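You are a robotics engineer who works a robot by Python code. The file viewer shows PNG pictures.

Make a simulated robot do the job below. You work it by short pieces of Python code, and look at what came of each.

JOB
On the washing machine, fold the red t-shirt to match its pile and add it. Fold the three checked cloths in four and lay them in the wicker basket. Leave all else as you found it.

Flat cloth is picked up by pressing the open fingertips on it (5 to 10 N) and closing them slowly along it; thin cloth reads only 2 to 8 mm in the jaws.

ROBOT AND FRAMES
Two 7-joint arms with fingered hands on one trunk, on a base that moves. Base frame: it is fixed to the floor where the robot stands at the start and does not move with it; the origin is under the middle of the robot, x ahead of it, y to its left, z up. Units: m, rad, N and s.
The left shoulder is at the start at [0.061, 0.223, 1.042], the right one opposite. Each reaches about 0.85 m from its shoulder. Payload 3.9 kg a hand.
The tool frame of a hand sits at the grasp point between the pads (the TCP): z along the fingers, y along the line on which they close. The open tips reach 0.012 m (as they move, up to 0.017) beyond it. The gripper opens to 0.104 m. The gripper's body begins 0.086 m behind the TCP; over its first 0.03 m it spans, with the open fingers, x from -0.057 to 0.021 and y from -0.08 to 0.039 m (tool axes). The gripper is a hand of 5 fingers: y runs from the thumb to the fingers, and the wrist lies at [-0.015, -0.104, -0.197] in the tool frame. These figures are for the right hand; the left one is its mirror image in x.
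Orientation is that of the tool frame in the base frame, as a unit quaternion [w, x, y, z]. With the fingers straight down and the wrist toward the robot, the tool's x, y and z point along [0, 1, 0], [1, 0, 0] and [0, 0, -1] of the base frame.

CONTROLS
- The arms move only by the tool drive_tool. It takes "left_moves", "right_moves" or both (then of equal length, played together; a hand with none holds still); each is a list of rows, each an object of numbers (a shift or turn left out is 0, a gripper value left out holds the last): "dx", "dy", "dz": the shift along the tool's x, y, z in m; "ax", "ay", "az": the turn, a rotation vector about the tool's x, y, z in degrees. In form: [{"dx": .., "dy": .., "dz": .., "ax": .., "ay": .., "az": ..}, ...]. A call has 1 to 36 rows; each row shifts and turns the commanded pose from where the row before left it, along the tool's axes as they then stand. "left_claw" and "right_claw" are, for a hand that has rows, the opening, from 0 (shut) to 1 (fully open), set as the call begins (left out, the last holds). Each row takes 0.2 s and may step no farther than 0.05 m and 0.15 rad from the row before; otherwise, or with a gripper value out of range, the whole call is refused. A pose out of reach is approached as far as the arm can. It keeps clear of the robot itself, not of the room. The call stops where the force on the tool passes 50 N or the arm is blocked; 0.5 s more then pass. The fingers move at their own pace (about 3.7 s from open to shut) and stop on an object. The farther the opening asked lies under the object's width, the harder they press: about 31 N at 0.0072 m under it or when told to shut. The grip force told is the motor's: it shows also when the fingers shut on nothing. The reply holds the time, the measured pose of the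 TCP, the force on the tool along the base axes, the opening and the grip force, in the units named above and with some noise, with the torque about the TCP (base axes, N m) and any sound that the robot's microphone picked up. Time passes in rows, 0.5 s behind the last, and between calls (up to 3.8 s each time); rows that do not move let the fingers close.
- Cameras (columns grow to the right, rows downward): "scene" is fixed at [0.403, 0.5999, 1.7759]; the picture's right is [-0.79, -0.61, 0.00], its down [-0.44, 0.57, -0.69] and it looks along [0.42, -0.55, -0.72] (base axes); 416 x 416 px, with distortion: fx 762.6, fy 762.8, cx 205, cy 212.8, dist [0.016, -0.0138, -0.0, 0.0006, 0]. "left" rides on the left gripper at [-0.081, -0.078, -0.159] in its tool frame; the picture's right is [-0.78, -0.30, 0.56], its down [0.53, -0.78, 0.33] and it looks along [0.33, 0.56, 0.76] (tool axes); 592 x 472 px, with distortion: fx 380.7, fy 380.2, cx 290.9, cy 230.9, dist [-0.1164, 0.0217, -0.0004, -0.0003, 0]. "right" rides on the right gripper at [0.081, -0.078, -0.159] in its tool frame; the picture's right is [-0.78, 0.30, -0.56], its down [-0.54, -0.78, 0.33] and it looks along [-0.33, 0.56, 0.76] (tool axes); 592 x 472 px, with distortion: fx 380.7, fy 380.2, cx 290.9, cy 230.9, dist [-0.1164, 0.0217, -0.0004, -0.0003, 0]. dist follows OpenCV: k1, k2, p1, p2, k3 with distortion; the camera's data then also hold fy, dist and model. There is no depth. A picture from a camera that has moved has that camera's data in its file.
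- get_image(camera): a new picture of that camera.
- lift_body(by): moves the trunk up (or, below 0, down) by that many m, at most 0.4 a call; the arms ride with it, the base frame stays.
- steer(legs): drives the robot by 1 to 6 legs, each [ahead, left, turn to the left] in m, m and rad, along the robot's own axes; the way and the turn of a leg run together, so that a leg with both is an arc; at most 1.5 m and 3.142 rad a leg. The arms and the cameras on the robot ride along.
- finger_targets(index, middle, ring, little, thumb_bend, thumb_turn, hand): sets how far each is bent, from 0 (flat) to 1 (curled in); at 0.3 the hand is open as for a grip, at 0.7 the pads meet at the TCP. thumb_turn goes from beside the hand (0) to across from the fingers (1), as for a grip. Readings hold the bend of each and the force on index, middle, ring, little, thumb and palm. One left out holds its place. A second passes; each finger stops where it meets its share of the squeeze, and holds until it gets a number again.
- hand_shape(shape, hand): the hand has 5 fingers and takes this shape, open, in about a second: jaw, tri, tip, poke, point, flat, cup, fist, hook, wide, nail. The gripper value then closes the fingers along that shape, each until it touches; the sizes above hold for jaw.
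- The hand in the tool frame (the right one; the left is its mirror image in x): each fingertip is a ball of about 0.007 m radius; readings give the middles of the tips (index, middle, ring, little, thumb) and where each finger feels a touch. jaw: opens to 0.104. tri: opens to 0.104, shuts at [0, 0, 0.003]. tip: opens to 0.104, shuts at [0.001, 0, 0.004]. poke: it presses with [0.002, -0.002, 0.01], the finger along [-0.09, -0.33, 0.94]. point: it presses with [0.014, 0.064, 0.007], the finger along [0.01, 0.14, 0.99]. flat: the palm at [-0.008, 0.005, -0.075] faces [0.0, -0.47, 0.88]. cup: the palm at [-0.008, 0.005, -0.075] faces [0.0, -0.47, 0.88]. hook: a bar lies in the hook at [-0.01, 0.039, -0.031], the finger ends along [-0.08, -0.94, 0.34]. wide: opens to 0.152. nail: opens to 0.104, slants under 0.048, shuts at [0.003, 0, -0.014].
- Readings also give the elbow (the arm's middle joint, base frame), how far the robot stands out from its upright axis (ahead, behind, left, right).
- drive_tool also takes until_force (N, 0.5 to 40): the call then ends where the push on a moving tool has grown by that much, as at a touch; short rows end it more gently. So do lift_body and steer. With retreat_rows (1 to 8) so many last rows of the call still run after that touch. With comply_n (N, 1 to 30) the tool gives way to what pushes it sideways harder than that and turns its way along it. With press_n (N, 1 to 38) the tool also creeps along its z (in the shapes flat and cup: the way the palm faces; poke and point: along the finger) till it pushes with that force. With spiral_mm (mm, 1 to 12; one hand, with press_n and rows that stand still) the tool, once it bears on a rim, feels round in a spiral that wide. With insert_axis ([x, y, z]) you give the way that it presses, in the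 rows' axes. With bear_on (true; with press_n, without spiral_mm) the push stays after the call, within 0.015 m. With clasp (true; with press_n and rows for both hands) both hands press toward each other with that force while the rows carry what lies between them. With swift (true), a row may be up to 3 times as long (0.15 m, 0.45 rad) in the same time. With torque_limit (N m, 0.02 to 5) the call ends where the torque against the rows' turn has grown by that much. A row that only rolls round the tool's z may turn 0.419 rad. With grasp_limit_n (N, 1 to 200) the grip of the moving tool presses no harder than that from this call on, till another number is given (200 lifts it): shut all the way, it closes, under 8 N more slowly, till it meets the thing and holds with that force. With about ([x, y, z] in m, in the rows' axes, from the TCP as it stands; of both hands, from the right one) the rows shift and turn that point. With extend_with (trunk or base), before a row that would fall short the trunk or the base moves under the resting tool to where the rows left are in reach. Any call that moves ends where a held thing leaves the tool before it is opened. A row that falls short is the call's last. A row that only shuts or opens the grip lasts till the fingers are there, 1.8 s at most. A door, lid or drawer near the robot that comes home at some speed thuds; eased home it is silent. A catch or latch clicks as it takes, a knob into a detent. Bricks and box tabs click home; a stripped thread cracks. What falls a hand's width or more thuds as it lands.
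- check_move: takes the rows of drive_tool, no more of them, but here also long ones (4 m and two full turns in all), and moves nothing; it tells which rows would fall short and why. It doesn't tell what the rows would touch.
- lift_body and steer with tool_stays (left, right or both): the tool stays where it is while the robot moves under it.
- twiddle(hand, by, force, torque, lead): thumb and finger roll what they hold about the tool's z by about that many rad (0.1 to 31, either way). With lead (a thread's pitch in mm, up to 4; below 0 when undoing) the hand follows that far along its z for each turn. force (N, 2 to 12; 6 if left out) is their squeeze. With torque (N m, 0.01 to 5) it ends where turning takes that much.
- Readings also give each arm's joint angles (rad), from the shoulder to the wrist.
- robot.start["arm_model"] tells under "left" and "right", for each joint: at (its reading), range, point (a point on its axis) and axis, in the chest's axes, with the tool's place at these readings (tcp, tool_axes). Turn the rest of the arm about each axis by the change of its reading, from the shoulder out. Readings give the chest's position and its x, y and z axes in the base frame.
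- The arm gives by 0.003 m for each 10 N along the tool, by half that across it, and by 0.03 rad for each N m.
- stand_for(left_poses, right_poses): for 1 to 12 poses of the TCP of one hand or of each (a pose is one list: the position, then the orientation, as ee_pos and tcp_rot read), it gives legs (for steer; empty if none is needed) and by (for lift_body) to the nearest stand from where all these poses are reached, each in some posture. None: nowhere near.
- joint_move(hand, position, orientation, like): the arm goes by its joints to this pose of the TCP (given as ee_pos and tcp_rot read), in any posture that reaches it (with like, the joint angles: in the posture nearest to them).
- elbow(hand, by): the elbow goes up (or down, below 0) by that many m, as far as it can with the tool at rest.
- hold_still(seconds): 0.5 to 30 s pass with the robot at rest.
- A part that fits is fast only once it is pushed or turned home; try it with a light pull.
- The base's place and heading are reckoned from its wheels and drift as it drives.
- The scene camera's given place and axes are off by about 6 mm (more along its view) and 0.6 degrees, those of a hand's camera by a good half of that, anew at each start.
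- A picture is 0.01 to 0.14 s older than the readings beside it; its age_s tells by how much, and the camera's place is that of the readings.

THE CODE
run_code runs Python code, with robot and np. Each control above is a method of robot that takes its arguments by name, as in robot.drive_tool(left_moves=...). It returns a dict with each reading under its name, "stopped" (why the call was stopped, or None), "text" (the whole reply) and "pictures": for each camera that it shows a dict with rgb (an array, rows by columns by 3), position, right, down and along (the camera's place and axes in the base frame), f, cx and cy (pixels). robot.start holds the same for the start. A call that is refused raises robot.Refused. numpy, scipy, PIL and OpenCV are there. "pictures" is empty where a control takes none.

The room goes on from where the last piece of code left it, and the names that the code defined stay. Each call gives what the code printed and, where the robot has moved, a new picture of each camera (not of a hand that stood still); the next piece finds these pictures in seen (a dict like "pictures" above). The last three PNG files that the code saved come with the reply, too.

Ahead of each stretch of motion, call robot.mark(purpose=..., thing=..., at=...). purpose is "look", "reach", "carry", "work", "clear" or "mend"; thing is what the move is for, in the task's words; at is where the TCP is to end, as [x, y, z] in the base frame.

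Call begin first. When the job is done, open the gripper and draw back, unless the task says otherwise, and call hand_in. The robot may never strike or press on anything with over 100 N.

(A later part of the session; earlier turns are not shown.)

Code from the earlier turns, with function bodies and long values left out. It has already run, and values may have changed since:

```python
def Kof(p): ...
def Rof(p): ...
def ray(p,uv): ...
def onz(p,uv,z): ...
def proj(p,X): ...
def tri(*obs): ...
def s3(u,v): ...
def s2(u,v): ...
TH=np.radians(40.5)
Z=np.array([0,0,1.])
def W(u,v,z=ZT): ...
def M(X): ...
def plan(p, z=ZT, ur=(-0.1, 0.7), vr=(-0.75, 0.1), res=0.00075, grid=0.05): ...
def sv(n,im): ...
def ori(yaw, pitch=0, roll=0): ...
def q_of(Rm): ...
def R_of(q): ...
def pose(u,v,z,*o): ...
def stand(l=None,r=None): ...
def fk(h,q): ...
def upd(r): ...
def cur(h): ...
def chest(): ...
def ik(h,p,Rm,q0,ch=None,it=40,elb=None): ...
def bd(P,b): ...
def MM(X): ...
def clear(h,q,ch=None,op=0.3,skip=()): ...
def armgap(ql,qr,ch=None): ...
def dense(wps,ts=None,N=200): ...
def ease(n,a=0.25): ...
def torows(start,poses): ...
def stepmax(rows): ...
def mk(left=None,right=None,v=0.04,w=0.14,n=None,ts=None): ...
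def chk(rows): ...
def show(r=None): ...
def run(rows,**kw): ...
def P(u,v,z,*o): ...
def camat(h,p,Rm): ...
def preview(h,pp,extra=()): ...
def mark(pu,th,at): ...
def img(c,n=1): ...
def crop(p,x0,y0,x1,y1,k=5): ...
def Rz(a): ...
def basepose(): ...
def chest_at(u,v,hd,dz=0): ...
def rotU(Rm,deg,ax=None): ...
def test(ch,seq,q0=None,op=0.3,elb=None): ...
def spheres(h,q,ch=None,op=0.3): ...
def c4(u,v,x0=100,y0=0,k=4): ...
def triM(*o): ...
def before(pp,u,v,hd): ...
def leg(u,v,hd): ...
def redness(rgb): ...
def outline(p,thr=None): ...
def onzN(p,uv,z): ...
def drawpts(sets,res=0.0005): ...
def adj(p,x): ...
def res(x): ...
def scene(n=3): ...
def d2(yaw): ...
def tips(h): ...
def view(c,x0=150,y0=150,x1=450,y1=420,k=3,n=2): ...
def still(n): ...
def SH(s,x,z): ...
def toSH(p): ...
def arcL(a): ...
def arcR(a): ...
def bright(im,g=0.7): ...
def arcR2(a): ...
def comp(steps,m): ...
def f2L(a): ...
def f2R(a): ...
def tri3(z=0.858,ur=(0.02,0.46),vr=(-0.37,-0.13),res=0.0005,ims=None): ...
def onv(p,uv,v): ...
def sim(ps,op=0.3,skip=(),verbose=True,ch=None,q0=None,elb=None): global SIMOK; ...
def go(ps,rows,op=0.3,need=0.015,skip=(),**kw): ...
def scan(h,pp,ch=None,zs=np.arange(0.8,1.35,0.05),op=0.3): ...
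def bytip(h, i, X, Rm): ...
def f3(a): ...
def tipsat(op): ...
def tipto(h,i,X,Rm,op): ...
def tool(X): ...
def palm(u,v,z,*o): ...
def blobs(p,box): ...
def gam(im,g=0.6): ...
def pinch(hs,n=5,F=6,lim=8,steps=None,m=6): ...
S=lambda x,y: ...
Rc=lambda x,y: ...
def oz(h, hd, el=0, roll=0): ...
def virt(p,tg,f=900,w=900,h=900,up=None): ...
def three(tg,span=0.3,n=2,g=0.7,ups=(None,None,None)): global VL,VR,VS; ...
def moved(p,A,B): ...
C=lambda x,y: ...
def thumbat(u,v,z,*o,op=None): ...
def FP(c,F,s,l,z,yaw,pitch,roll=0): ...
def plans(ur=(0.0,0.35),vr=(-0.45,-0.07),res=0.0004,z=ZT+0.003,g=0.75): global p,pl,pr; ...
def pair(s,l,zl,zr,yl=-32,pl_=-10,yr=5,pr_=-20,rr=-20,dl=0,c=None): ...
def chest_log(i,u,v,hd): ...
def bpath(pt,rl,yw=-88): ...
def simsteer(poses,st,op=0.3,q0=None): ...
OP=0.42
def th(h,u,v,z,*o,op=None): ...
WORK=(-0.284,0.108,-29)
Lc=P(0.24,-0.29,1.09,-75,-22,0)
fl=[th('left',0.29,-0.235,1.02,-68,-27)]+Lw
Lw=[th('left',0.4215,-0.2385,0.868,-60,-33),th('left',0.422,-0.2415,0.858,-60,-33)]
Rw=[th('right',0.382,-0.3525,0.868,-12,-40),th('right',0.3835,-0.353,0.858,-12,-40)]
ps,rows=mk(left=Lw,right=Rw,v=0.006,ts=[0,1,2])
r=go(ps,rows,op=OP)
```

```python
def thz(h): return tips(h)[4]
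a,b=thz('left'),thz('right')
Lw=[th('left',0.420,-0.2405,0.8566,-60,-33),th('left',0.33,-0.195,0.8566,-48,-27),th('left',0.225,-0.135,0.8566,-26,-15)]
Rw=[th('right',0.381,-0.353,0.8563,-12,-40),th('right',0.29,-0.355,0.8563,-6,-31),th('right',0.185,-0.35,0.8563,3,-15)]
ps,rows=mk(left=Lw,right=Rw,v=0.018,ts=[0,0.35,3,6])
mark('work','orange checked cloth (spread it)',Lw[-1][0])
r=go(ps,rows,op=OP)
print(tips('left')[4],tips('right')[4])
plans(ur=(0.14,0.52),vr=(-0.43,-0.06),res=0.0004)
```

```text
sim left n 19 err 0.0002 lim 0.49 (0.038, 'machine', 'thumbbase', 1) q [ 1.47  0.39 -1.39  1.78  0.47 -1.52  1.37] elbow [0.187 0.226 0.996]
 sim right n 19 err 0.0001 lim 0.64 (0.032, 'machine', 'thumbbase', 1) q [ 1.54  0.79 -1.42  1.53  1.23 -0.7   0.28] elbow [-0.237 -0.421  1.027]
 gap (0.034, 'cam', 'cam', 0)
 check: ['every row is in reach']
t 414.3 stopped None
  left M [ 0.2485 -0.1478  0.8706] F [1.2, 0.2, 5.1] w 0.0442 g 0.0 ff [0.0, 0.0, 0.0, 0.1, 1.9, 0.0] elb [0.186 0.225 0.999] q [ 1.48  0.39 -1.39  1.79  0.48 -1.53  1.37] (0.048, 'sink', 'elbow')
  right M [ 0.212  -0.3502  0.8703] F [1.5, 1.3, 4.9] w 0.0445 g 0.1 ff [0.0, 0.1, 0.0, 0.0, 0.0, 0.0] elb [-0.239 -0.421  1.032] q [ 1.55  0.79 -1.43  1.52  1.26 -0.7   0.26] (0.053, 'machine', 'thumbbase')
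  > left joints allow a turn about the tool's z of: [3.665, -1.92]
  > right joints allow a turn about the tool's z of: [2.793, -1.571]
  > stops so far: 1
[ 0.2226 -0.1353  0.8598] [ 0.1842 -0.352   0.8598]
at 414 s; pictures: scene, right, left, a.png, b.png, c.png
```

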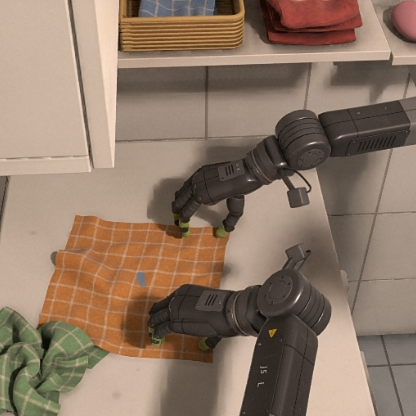

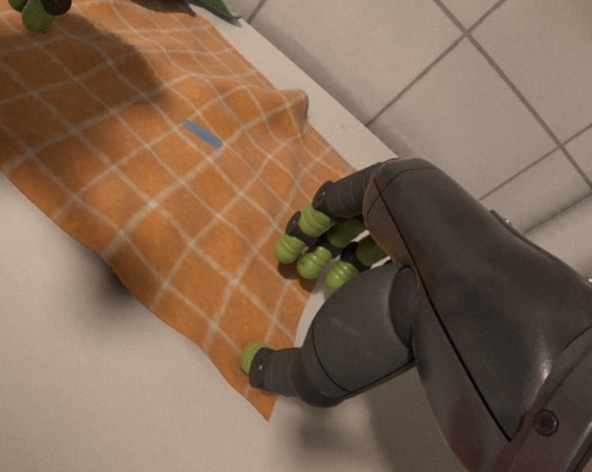

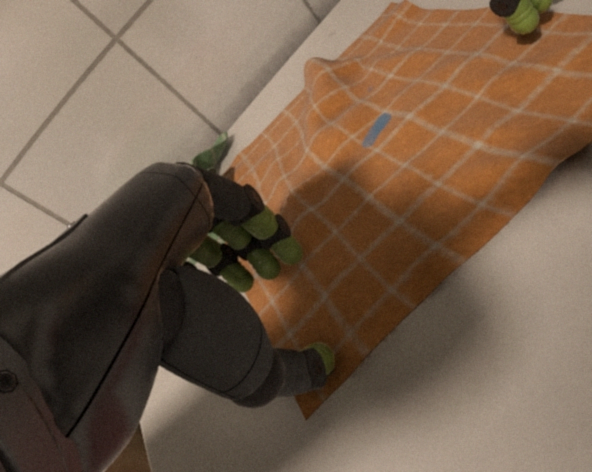

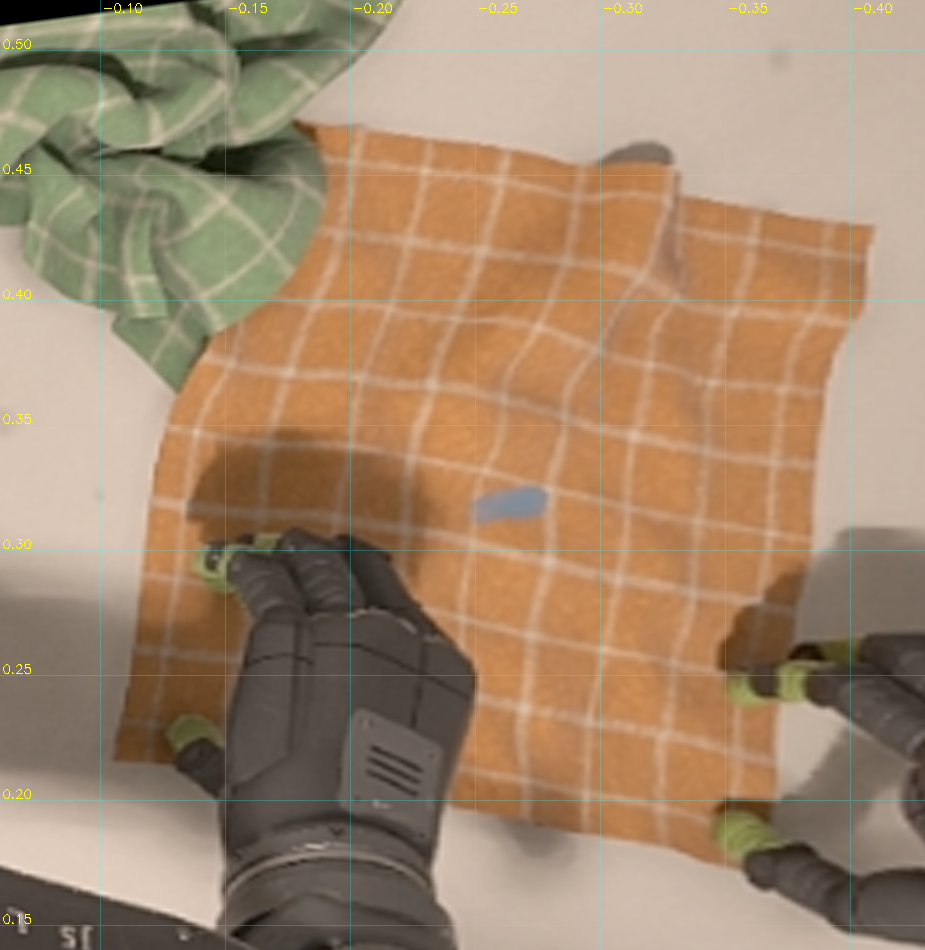

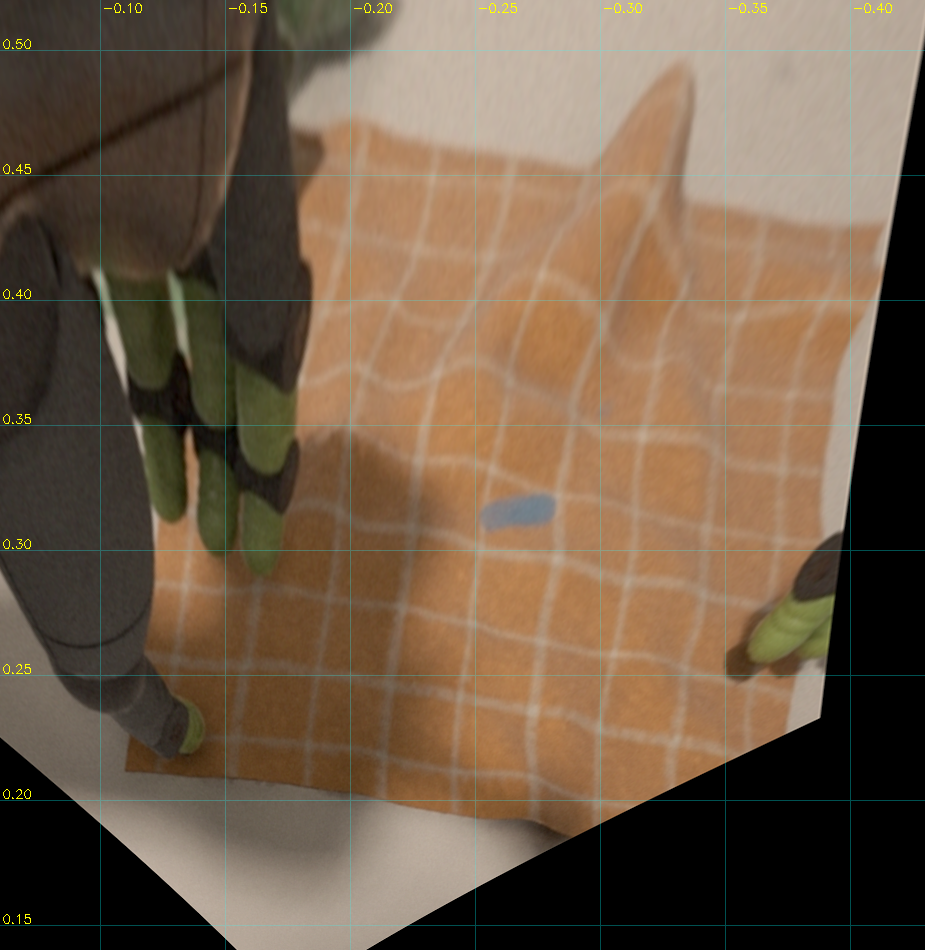

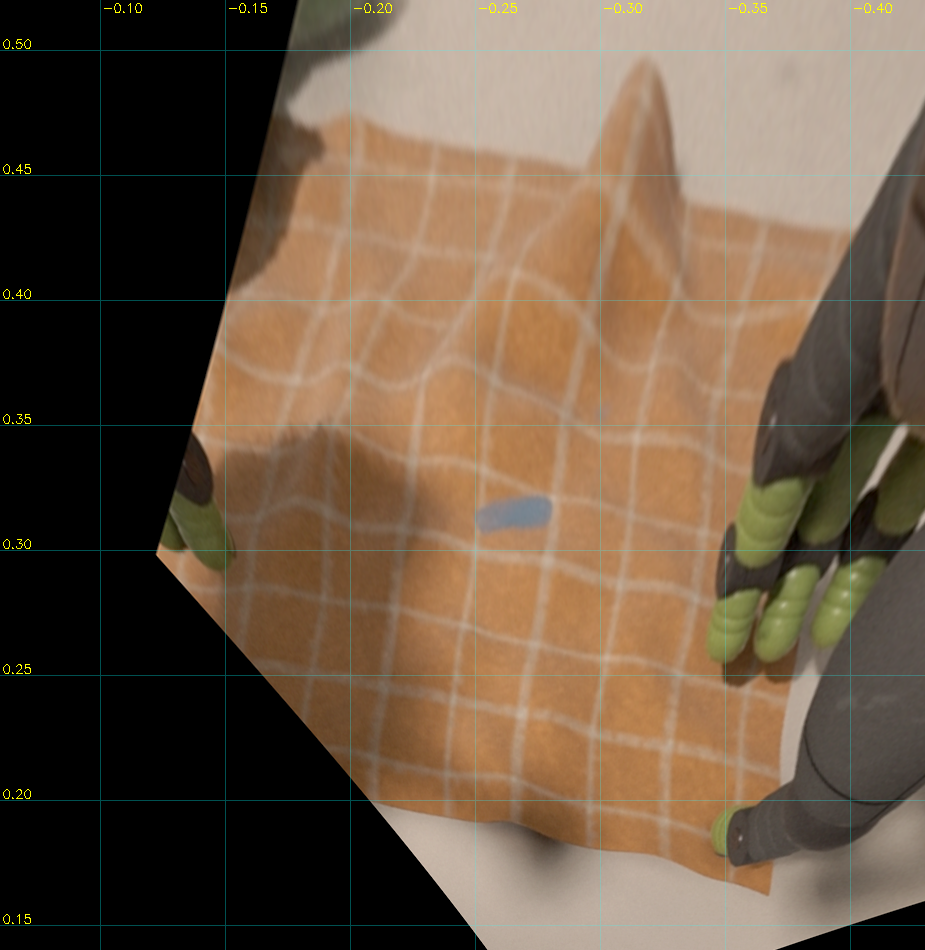

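```python
dv=W(-0.095,0.015,0)-W(0,0,0)
ps,rows=mk(left=[(cur('left')[0]+dv,cur('left')[1])],right=[(cur('right')[0]+dv,cur('right')[1])],v=0.018)
r=go(ps,rows,op=OP)
print(tips('left')[4],tips('right')[4])
plans(ur=(0.04,0.47),vr=(-0.43,-0.03),res=0.0004)
```

```text
sim left n 7 err 0.0001 lim 0.20 (0.036, 'sink', 'elbow', 6) q [ 1.45  0.31 -1.42  2.03  0.44 -1.8   1.53] elbow [0.178 0.202 0.988]
 sim right n 7 err 0.0001 lim 0.62 (0.044, 'shelf2', 'elbow', 6) q [ 1.51  1.06 -1.43  1.9   1.14 -0.71  0.43] elbow [-0.326 -0.439  1.036]
 gap (0.056, 'cam', 'cam', 0)
 check: ['every row is in reach']
t 416.2 stopped None
  left M [ 0.1539 -0.1319  0.8702] F [1.2, 0.9, 4.4] w 0.0432 g 0.1 ff [0.0, 0.0, 0.1, 0.1, 1.6, 0.0] elb [0.178 0.204 0.987] q [ 1.44  0.32 -1.42  2.04  0.44 -1.8   1.53] (0.036, 'sink', 'elbow')
  right M [ 0.1173 -0.3345  0.8701] F [1.9, 1.9, 5.5] w 0.0428 g 0.1 ff [0.0, 0.0, 0.0, 0.1, 0.1, 0.1] elb [-0.326 -0.438  1.037] q [ 1.51  1.06 -1.43  1.91  1.13 -0.71  0.43] (0.044, 'shelf2', 'elbow')
  > left joints allow a turn about the tool's z of: [4.363, -1.396]
  > right joints allow a turn about the tool's z of: [2.618, -3.142]
  > stops so far: 1
[ 0.1294 -0.1204  0.86  ] [ 0.0902 -0.3358  0.8599]
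at 416 s; pictures: scene, right, left, a.png, b.png, c.png
```

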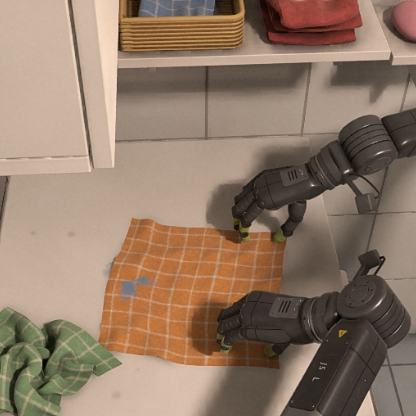

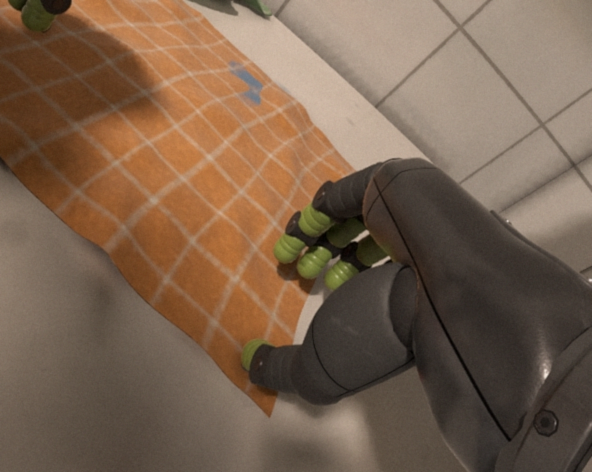

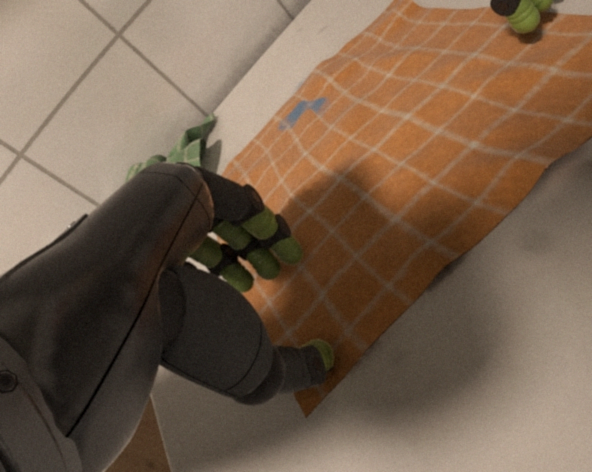

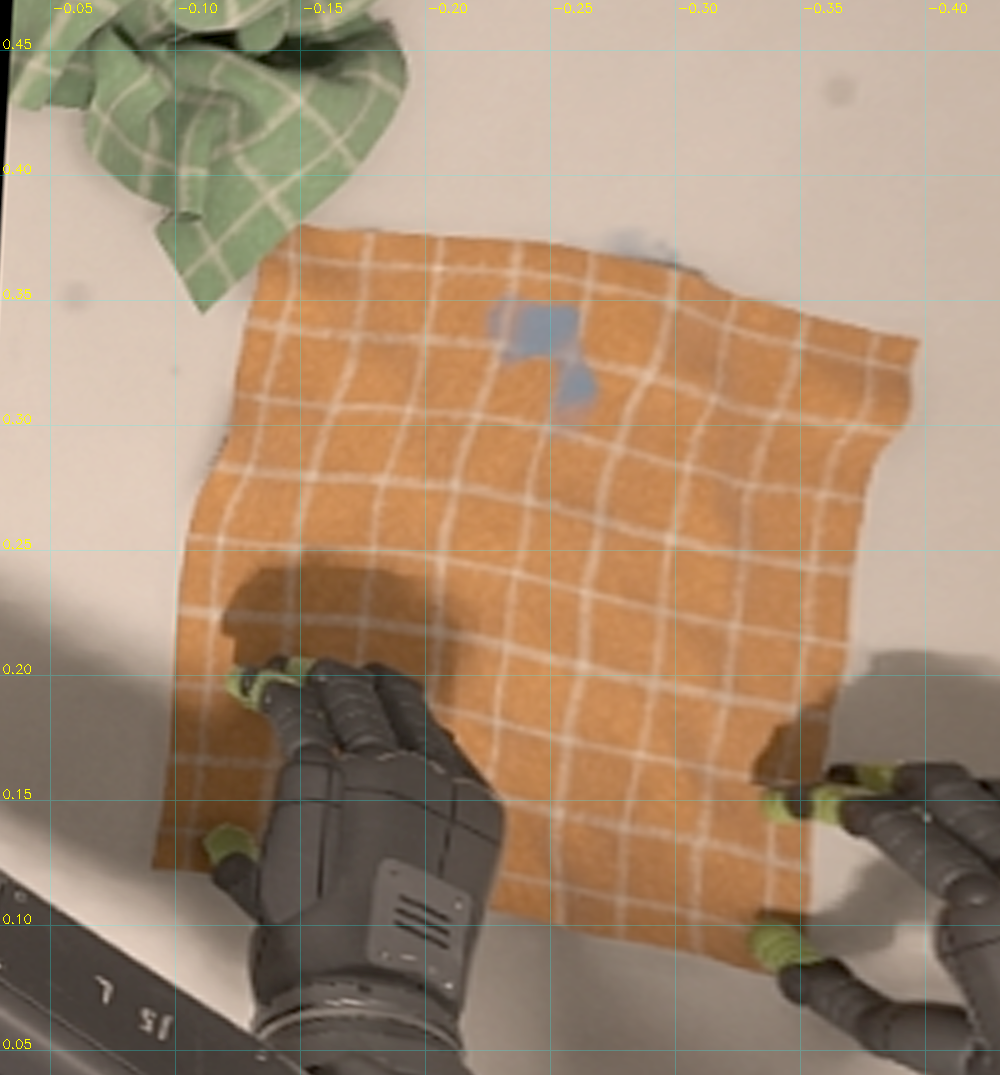

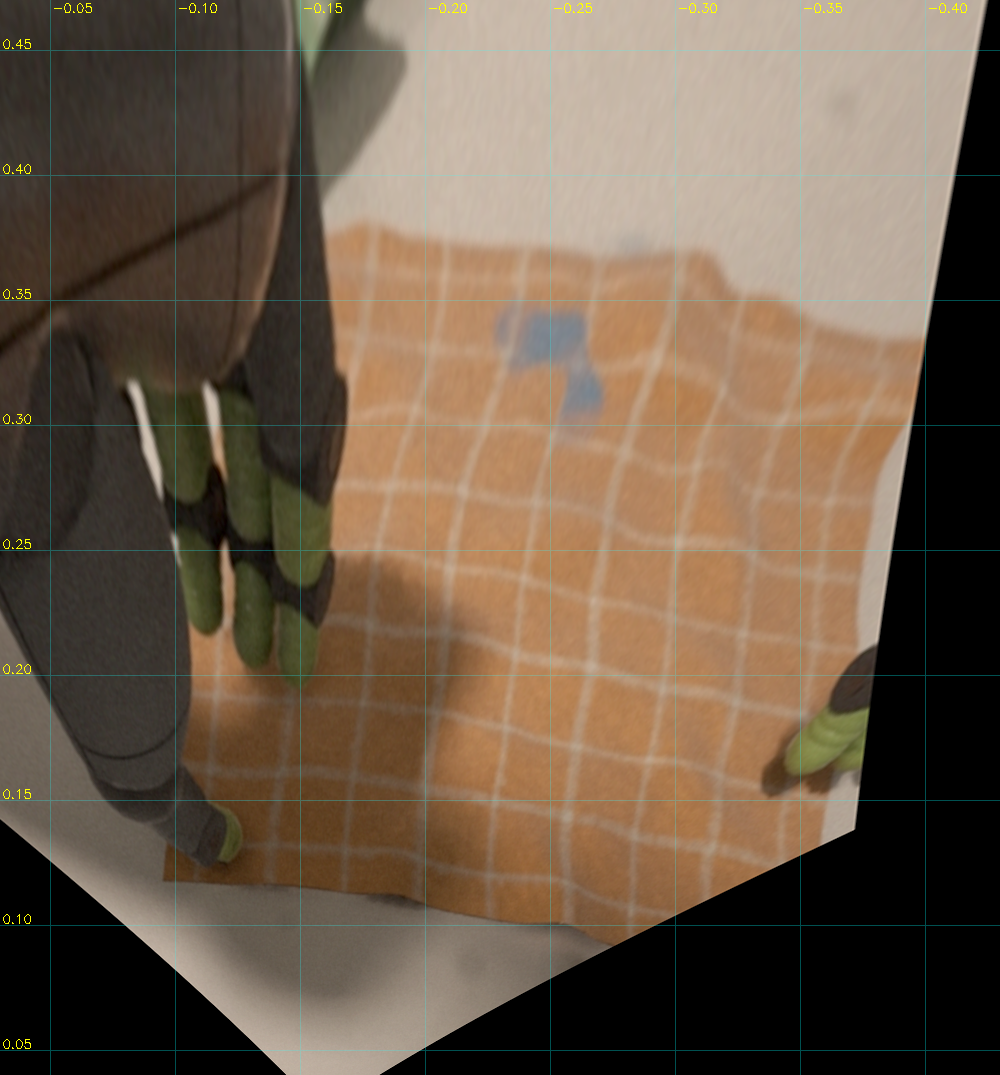

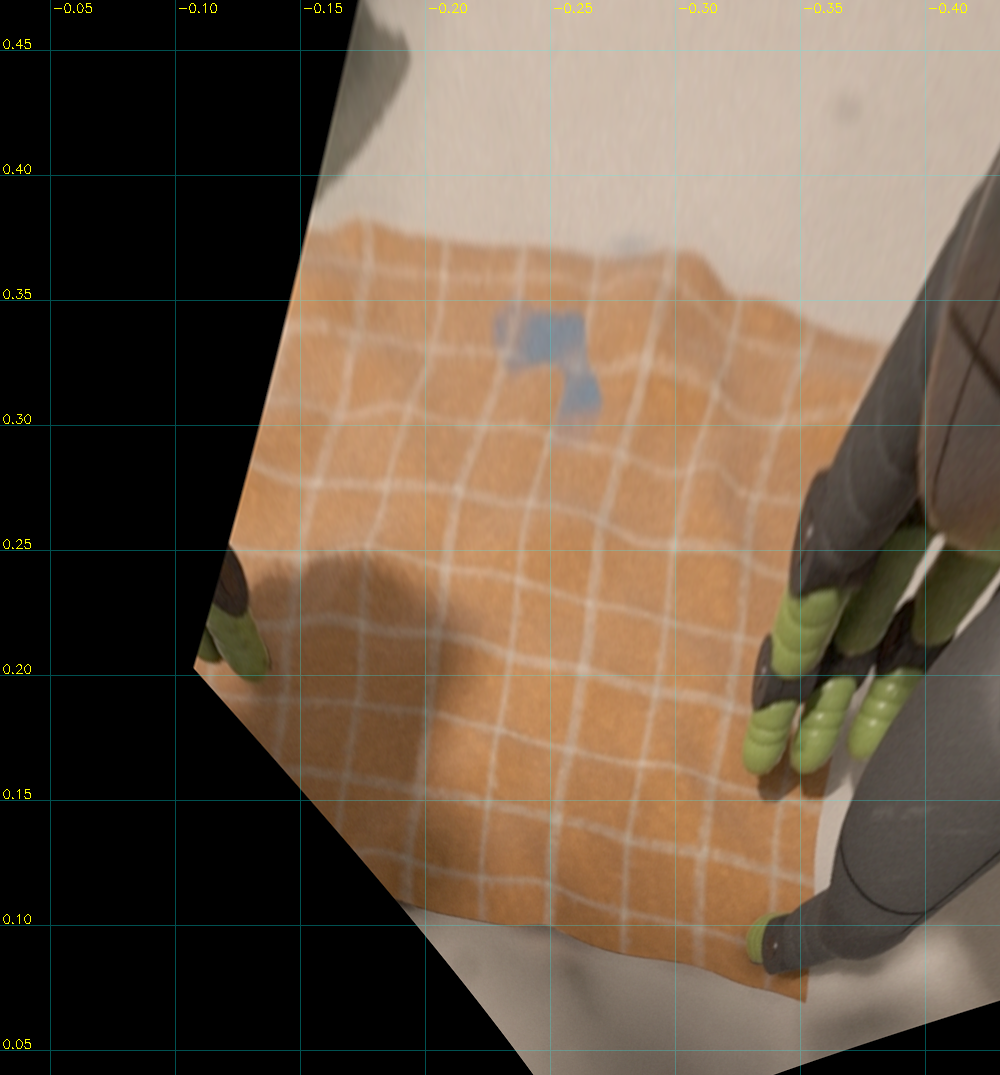

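```python
OP=0.48
Lp=P(0.2495,-0.1355,0.8682,-20,-1);Rp=P(0.2125,-0.3485,0.8682,3,-1)
Lw=[(cur('left')[0]+0.008*Z,cur('left')[1]),P(0.205,-0.134,0.884,-22,-6),Lp]
Rw=[(cur('right')[0]+0.008*Z,cur('right')[1]),P(0.168,-0.342,0.884,3,-6),Rp]
ps,rows=mk(left=Lw,right=Rw,v=0.016,ts=[0,0.7,2,3.3])
mark('reach','middle line of the orange checked cloth',Lp[0])
sim(ps,OP);ok=chk(rows)
if ok and SIMOK>0.015:
    r=run({h:x[:3] for h,x in rows.items()} if False else rows,left_claw=OP,right_claw=OP);show(r)
    print(tips('left'),tips('right'))
    plans(ur=(0.12,0.34),vr=(-0.41,-0.07),res=0.00035)
```

```text
sim left n 14 err 0.0002 lim 0.20 (0.036, 'sink', 'elbow', 0) q [ 1.48  0.34 -1.28  1.63  0.71 -1.63  1.29] elbow [0.182 0.211 1.002]
 sim right n 14 err 0.0001 lim 0.61 (0.044, 'shelf2', 'elbow', 0) q [ 1.64  0.65 -1.46  1.33  1.4  -0.96  0.15] elbow [-0.195 -0.403  1.05 ]
 gap (0.037, 'cam', 'cam', 10)
 check: ['every row is in reach']
t 420.1 stopped None
  left M [ 0.2499 -0.1362  0.8651] F [0.0, -0.2, 0.0] w 0.0503 g 0.0 ff [0.1, 0.0, 0.0, 0.0, 0.0, 0.0] elb [0.183 0.212 0.999] q [ 1.48  0.35 -1.27  1.64  0.7  -1.64  1.29] (0.047, 'sink', 'elbow')
  right M [ 0.2122 -0.3493  0.865 ] F [0.4, 0.7, -0.5] w 0.0503 g 0.0 ff [0.0, 0.1, 0.0, 0.0, 0.0, 0.0] elb [-0.198 -0.404  1.049] q [ 1.64  0.66 -1.46  1.35  1.39 -0.96  0.16] (0.06, 'machine', 'thumbbase')
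  > left joints allow a turn about the tool's z of: [2.443, -1.745]
  > right joints allow a turn about the tool's z of: [2.269, -1.047]
  > stops so far: 1
[[ 0.2779 -0.1538  0.8619]
 [ 0.2832 -0.1363  0.8619]
 [ 0.2899 -0.1209  0.8663]
 [ 0.2961 -0.1075  0.8776]
 [ 0.2196 -0.1245  0.8611]] [[ 0.2442 -0.342   0.8622]
 [ 0.2451 -0.3584  0.8617]
 [ 0.2456 -0.3756  0.8658]
 [ 0.2481 -0.39    0.8778]
 [ 0.1788 -0.3506  0.8614]]
at 420 s; pictures: scene, right, left, a.png, b.png, c.png
```

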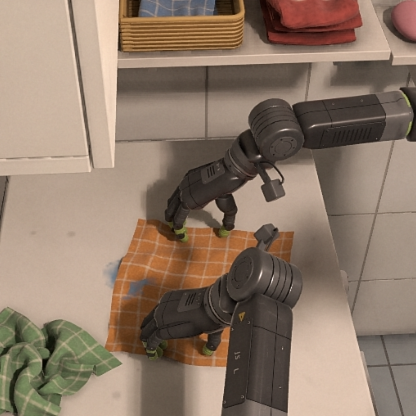

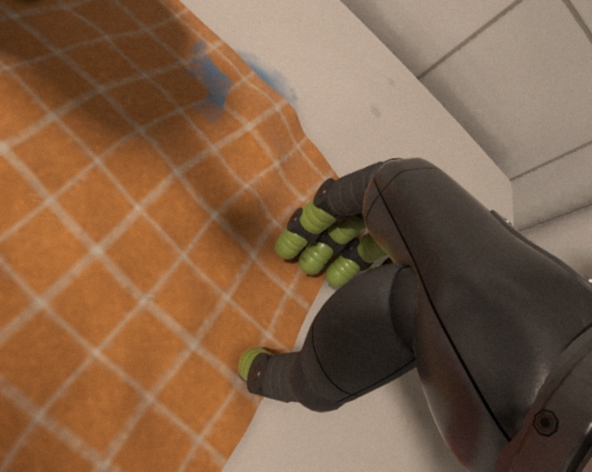

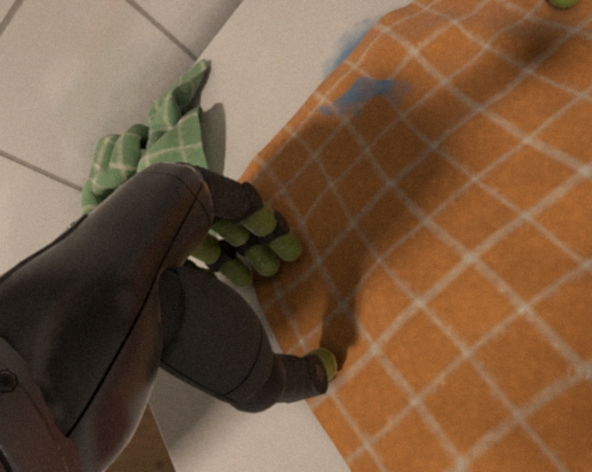

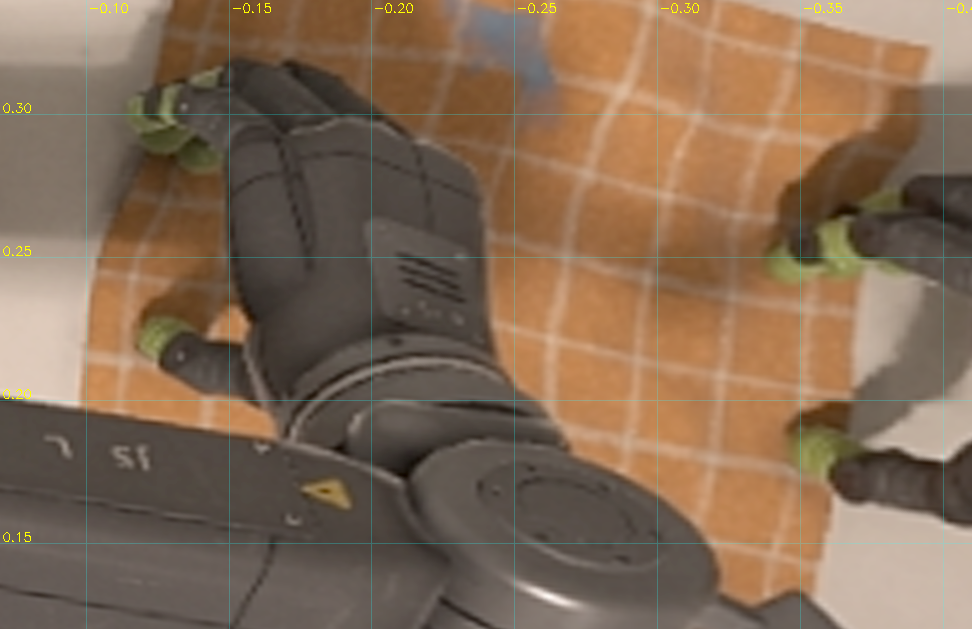

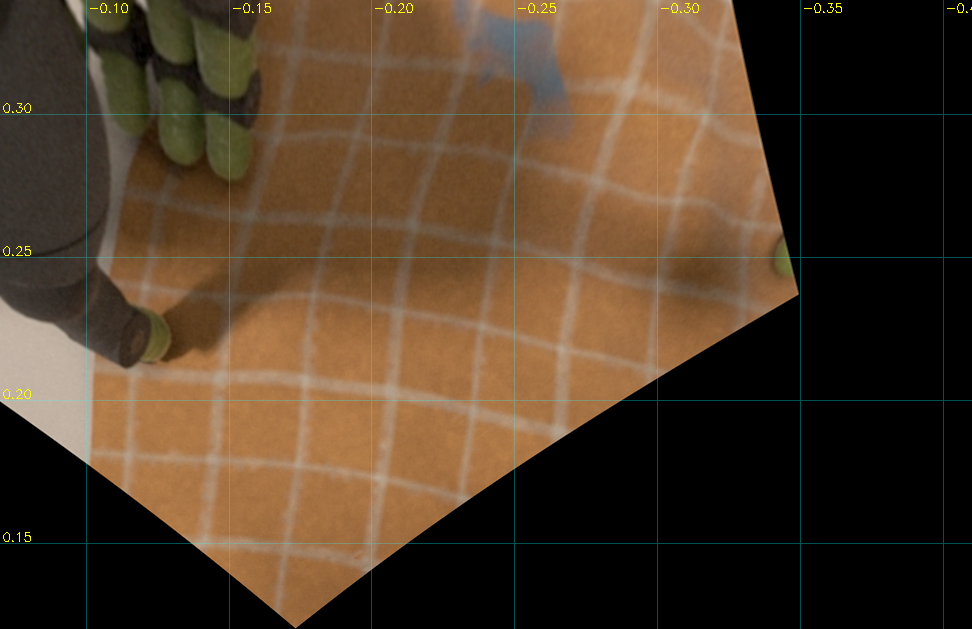

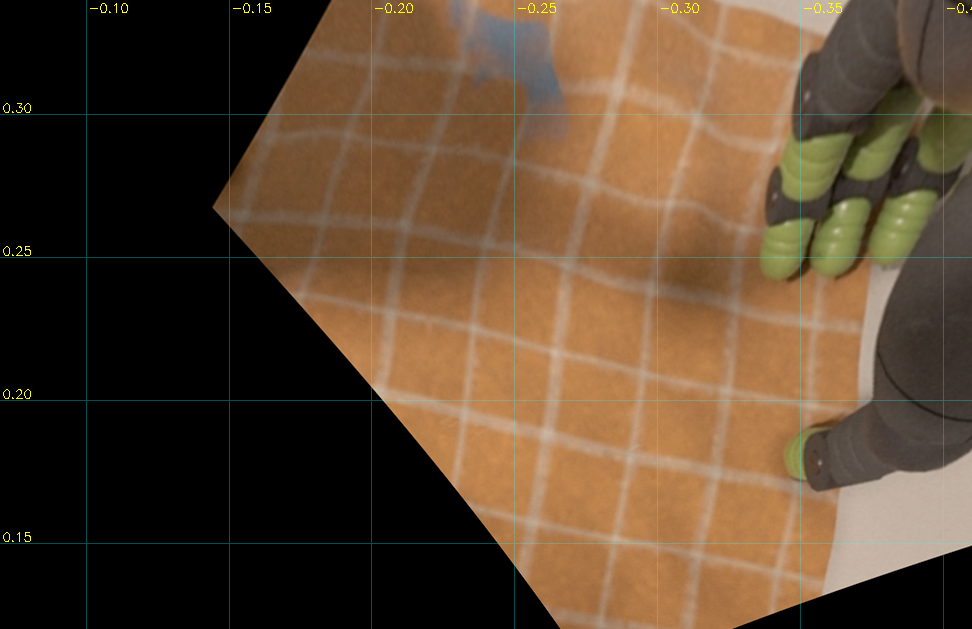

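```python
ps,rows=mk(left=[P(0.2365,-0.135,0.8665,-20,-0.8)],right=[P(0.1992,-0.3455,0.8665,3,-0.8)],v=0.006)
r=run(rows);show(r)
mark('work','orange checked cloth (first fold)',W(0.2365,-0.135,0.99))
r=pinch(['left','right'],n=3,F=7,lim=11,m=9)
sv('a.png',bright(view('left',200,150,520,450,3)));sv('b.png',bright(view('right',70,150,390,450,3)))
```

```text
t 421.2 stopped None
  left M [ 0.2369 -0.1354  0.8657] F [0.2, 0.2, -0.2] w 0.0503 g 0.0 ff [0.0, 0.0, 0.1, 0.0, 0.1, 0.0] elb [0.183 0.211 0.998] q [ 1.47  0.34 -1.27  1.68  0.7  -1.67  1.32] (0.046, 'sink', 'elbow')
  right M [ 0.1994 -0.3451  0.8663] F [0.7, 0.9, -1.0] w 0.0503 g 0.0 ff [0.0, 0.0, 0.0, 0.0, 0.1, 0.0] elb [-0.209 -0.409  1.049] q [ 1.63  0.7  -1.46  1.42  1.37 -0.97  0.2 ] (0.061, 'machine', 'thumbbase')
  > left joints allow a turn about the tool's z of: [2.618, -1.92]
  > right joints allow a turn about the tool's z of: [2.443, -1.222]
  > stops so far: 1
t 422.0 stopped None
  left M [ 0.2363 -0.135   0.8621] F [-0.1, -0.3, 8.3] w 0.0503 g 0.1 ff [0.1, 0.0, 0.0, 0.1, 2.1, 0.0] elb [0.182 0.212 0.995] q [ 1.46  0.34 -1.28  1.68  0.69 -1.66  1.32] (0.043, 'sink', 'elbow')
  right M [ 0.1989 -0.3451  0.8623] F [0.4, 0.7, 7.3] w 0.0503 g 0.1 ff [0.0, 0.0, 0.0, 0.0, 0.0, 0.1] elb [-0.208 -0.41   1.047] q [ 1.62  0.69 -1.46  1.42  1.37 -0.96  0.2 ] (0.057, 'machine', 'thumbbase')
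  > left joints allow a turn about the tool's z of: [2.618, -1.92]
  > right joints allow a turn about the tool's z of: [2.443, -1.222]
  > stops so far: 1
t 426.9 stopped None
  left M [ 0.2365 -0.1357  0.8632] F [-1.1, -1.1, 6.5] w 0.0 g 11.0 ff [0.1, 0.1, 0.1, 0.0, 2.2, 0.0] elb [0.182 0.21  0.995] q [ 1.46  0.34 -1.27  1.68  0.69 -1.66  1.32] (0.044, 'sink', 'elbow')
  right M [ 0.1996 -0.3448  0.8614] F [-0.5, 0.1, 7.5] w 0.0 g 11.0 ff [0.1, 0.1, 0.0, 0.1, 0.1, 0.1] elb [-0.208 -0.41   1.046] q [ 1.62  0.69 -1.45  1.42  1.36 -0.96  0.2 ] (0.056, 'machine', 'thumbbase')
  > left joints allow a turn about the tool's z of: [2.618, -1.92]
  > right joints allow a turn about the tool's z of: [2.443, -1.222]
  > stops so far: 1
left [[-0.0076, 0.0012, 0.0046], [0.0123, -0.0005, 0.0033], [0.0279, -0.0013, 0.0016], [0.0434, 0.0004, -0.0127], [0.0004, -0.0123, 0.0035]]
right [[0.0067, 0.0027, 0.0041], [-0.0125, -0.0009, 0.0032], [-0.0282, 0.0002, 0.0007], [-0.0431, 0.0021, -0.0119], [-0.0006, -0.0041, 0.0022]]
at 427 s; pictures: scene, right, left, a.png, b.png
```

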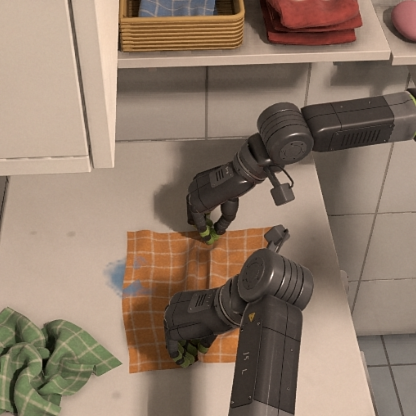

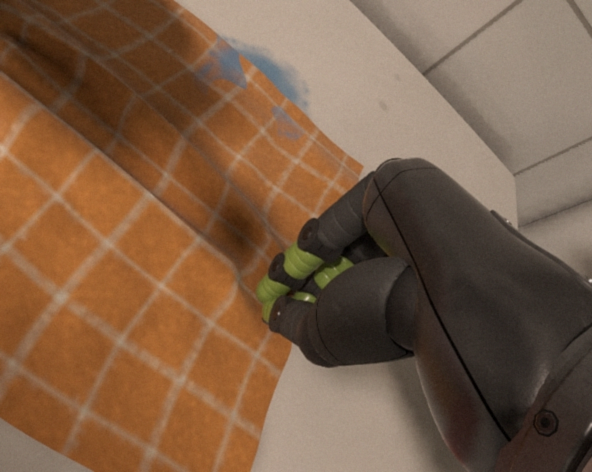

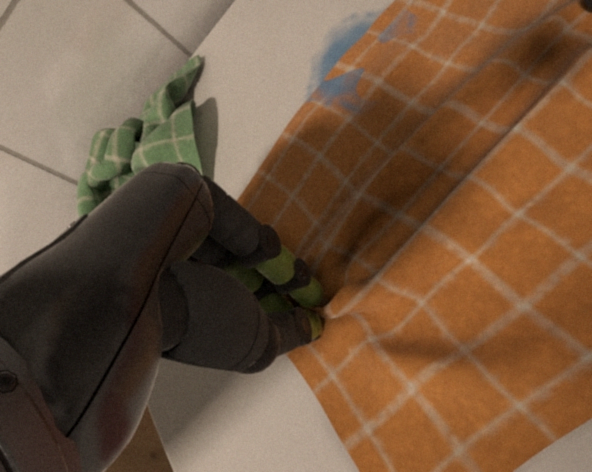

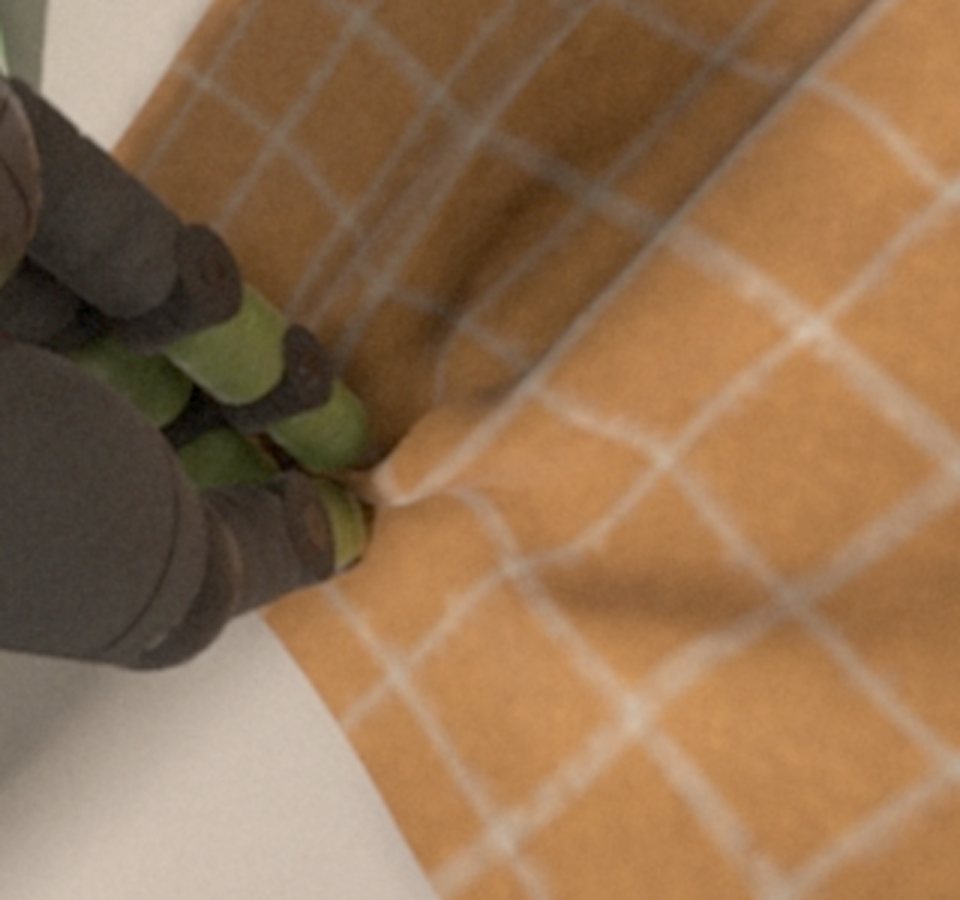

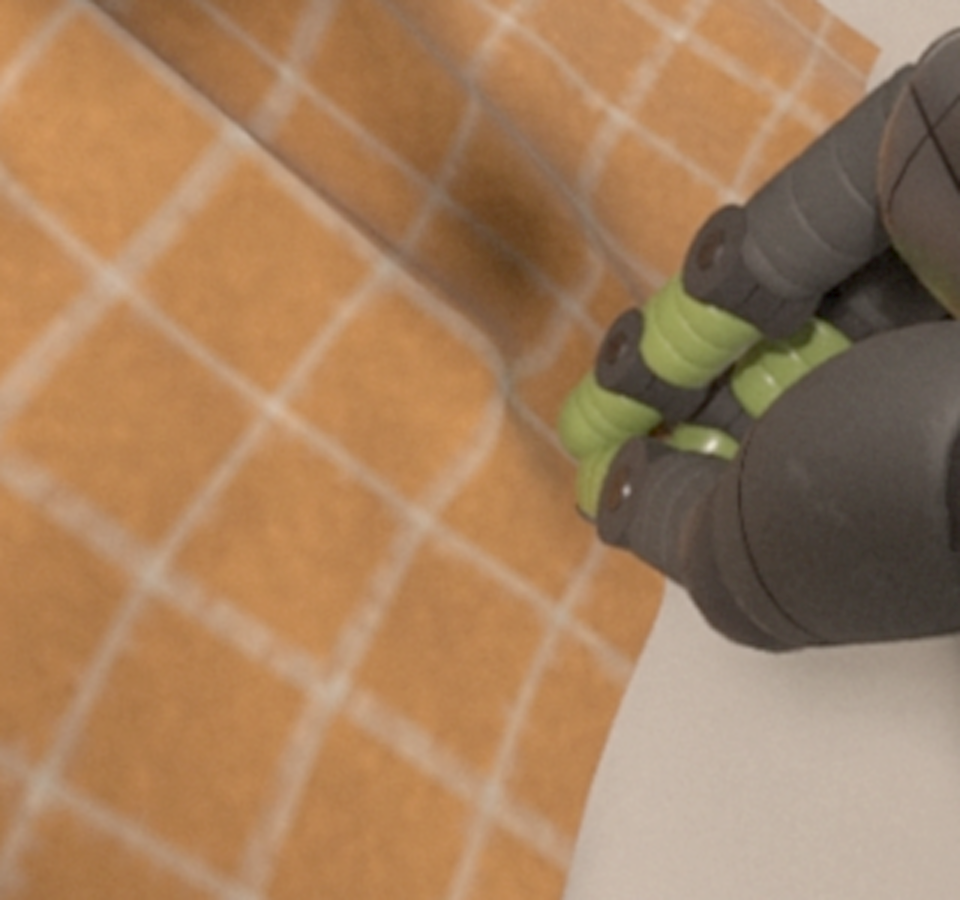

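```python
plans(ur=(0.05,0.37),vr=(-0.41,-0.05),res=0.00035)
```

```text
at 427 s; pictures: a.png, b.png, c.png
```

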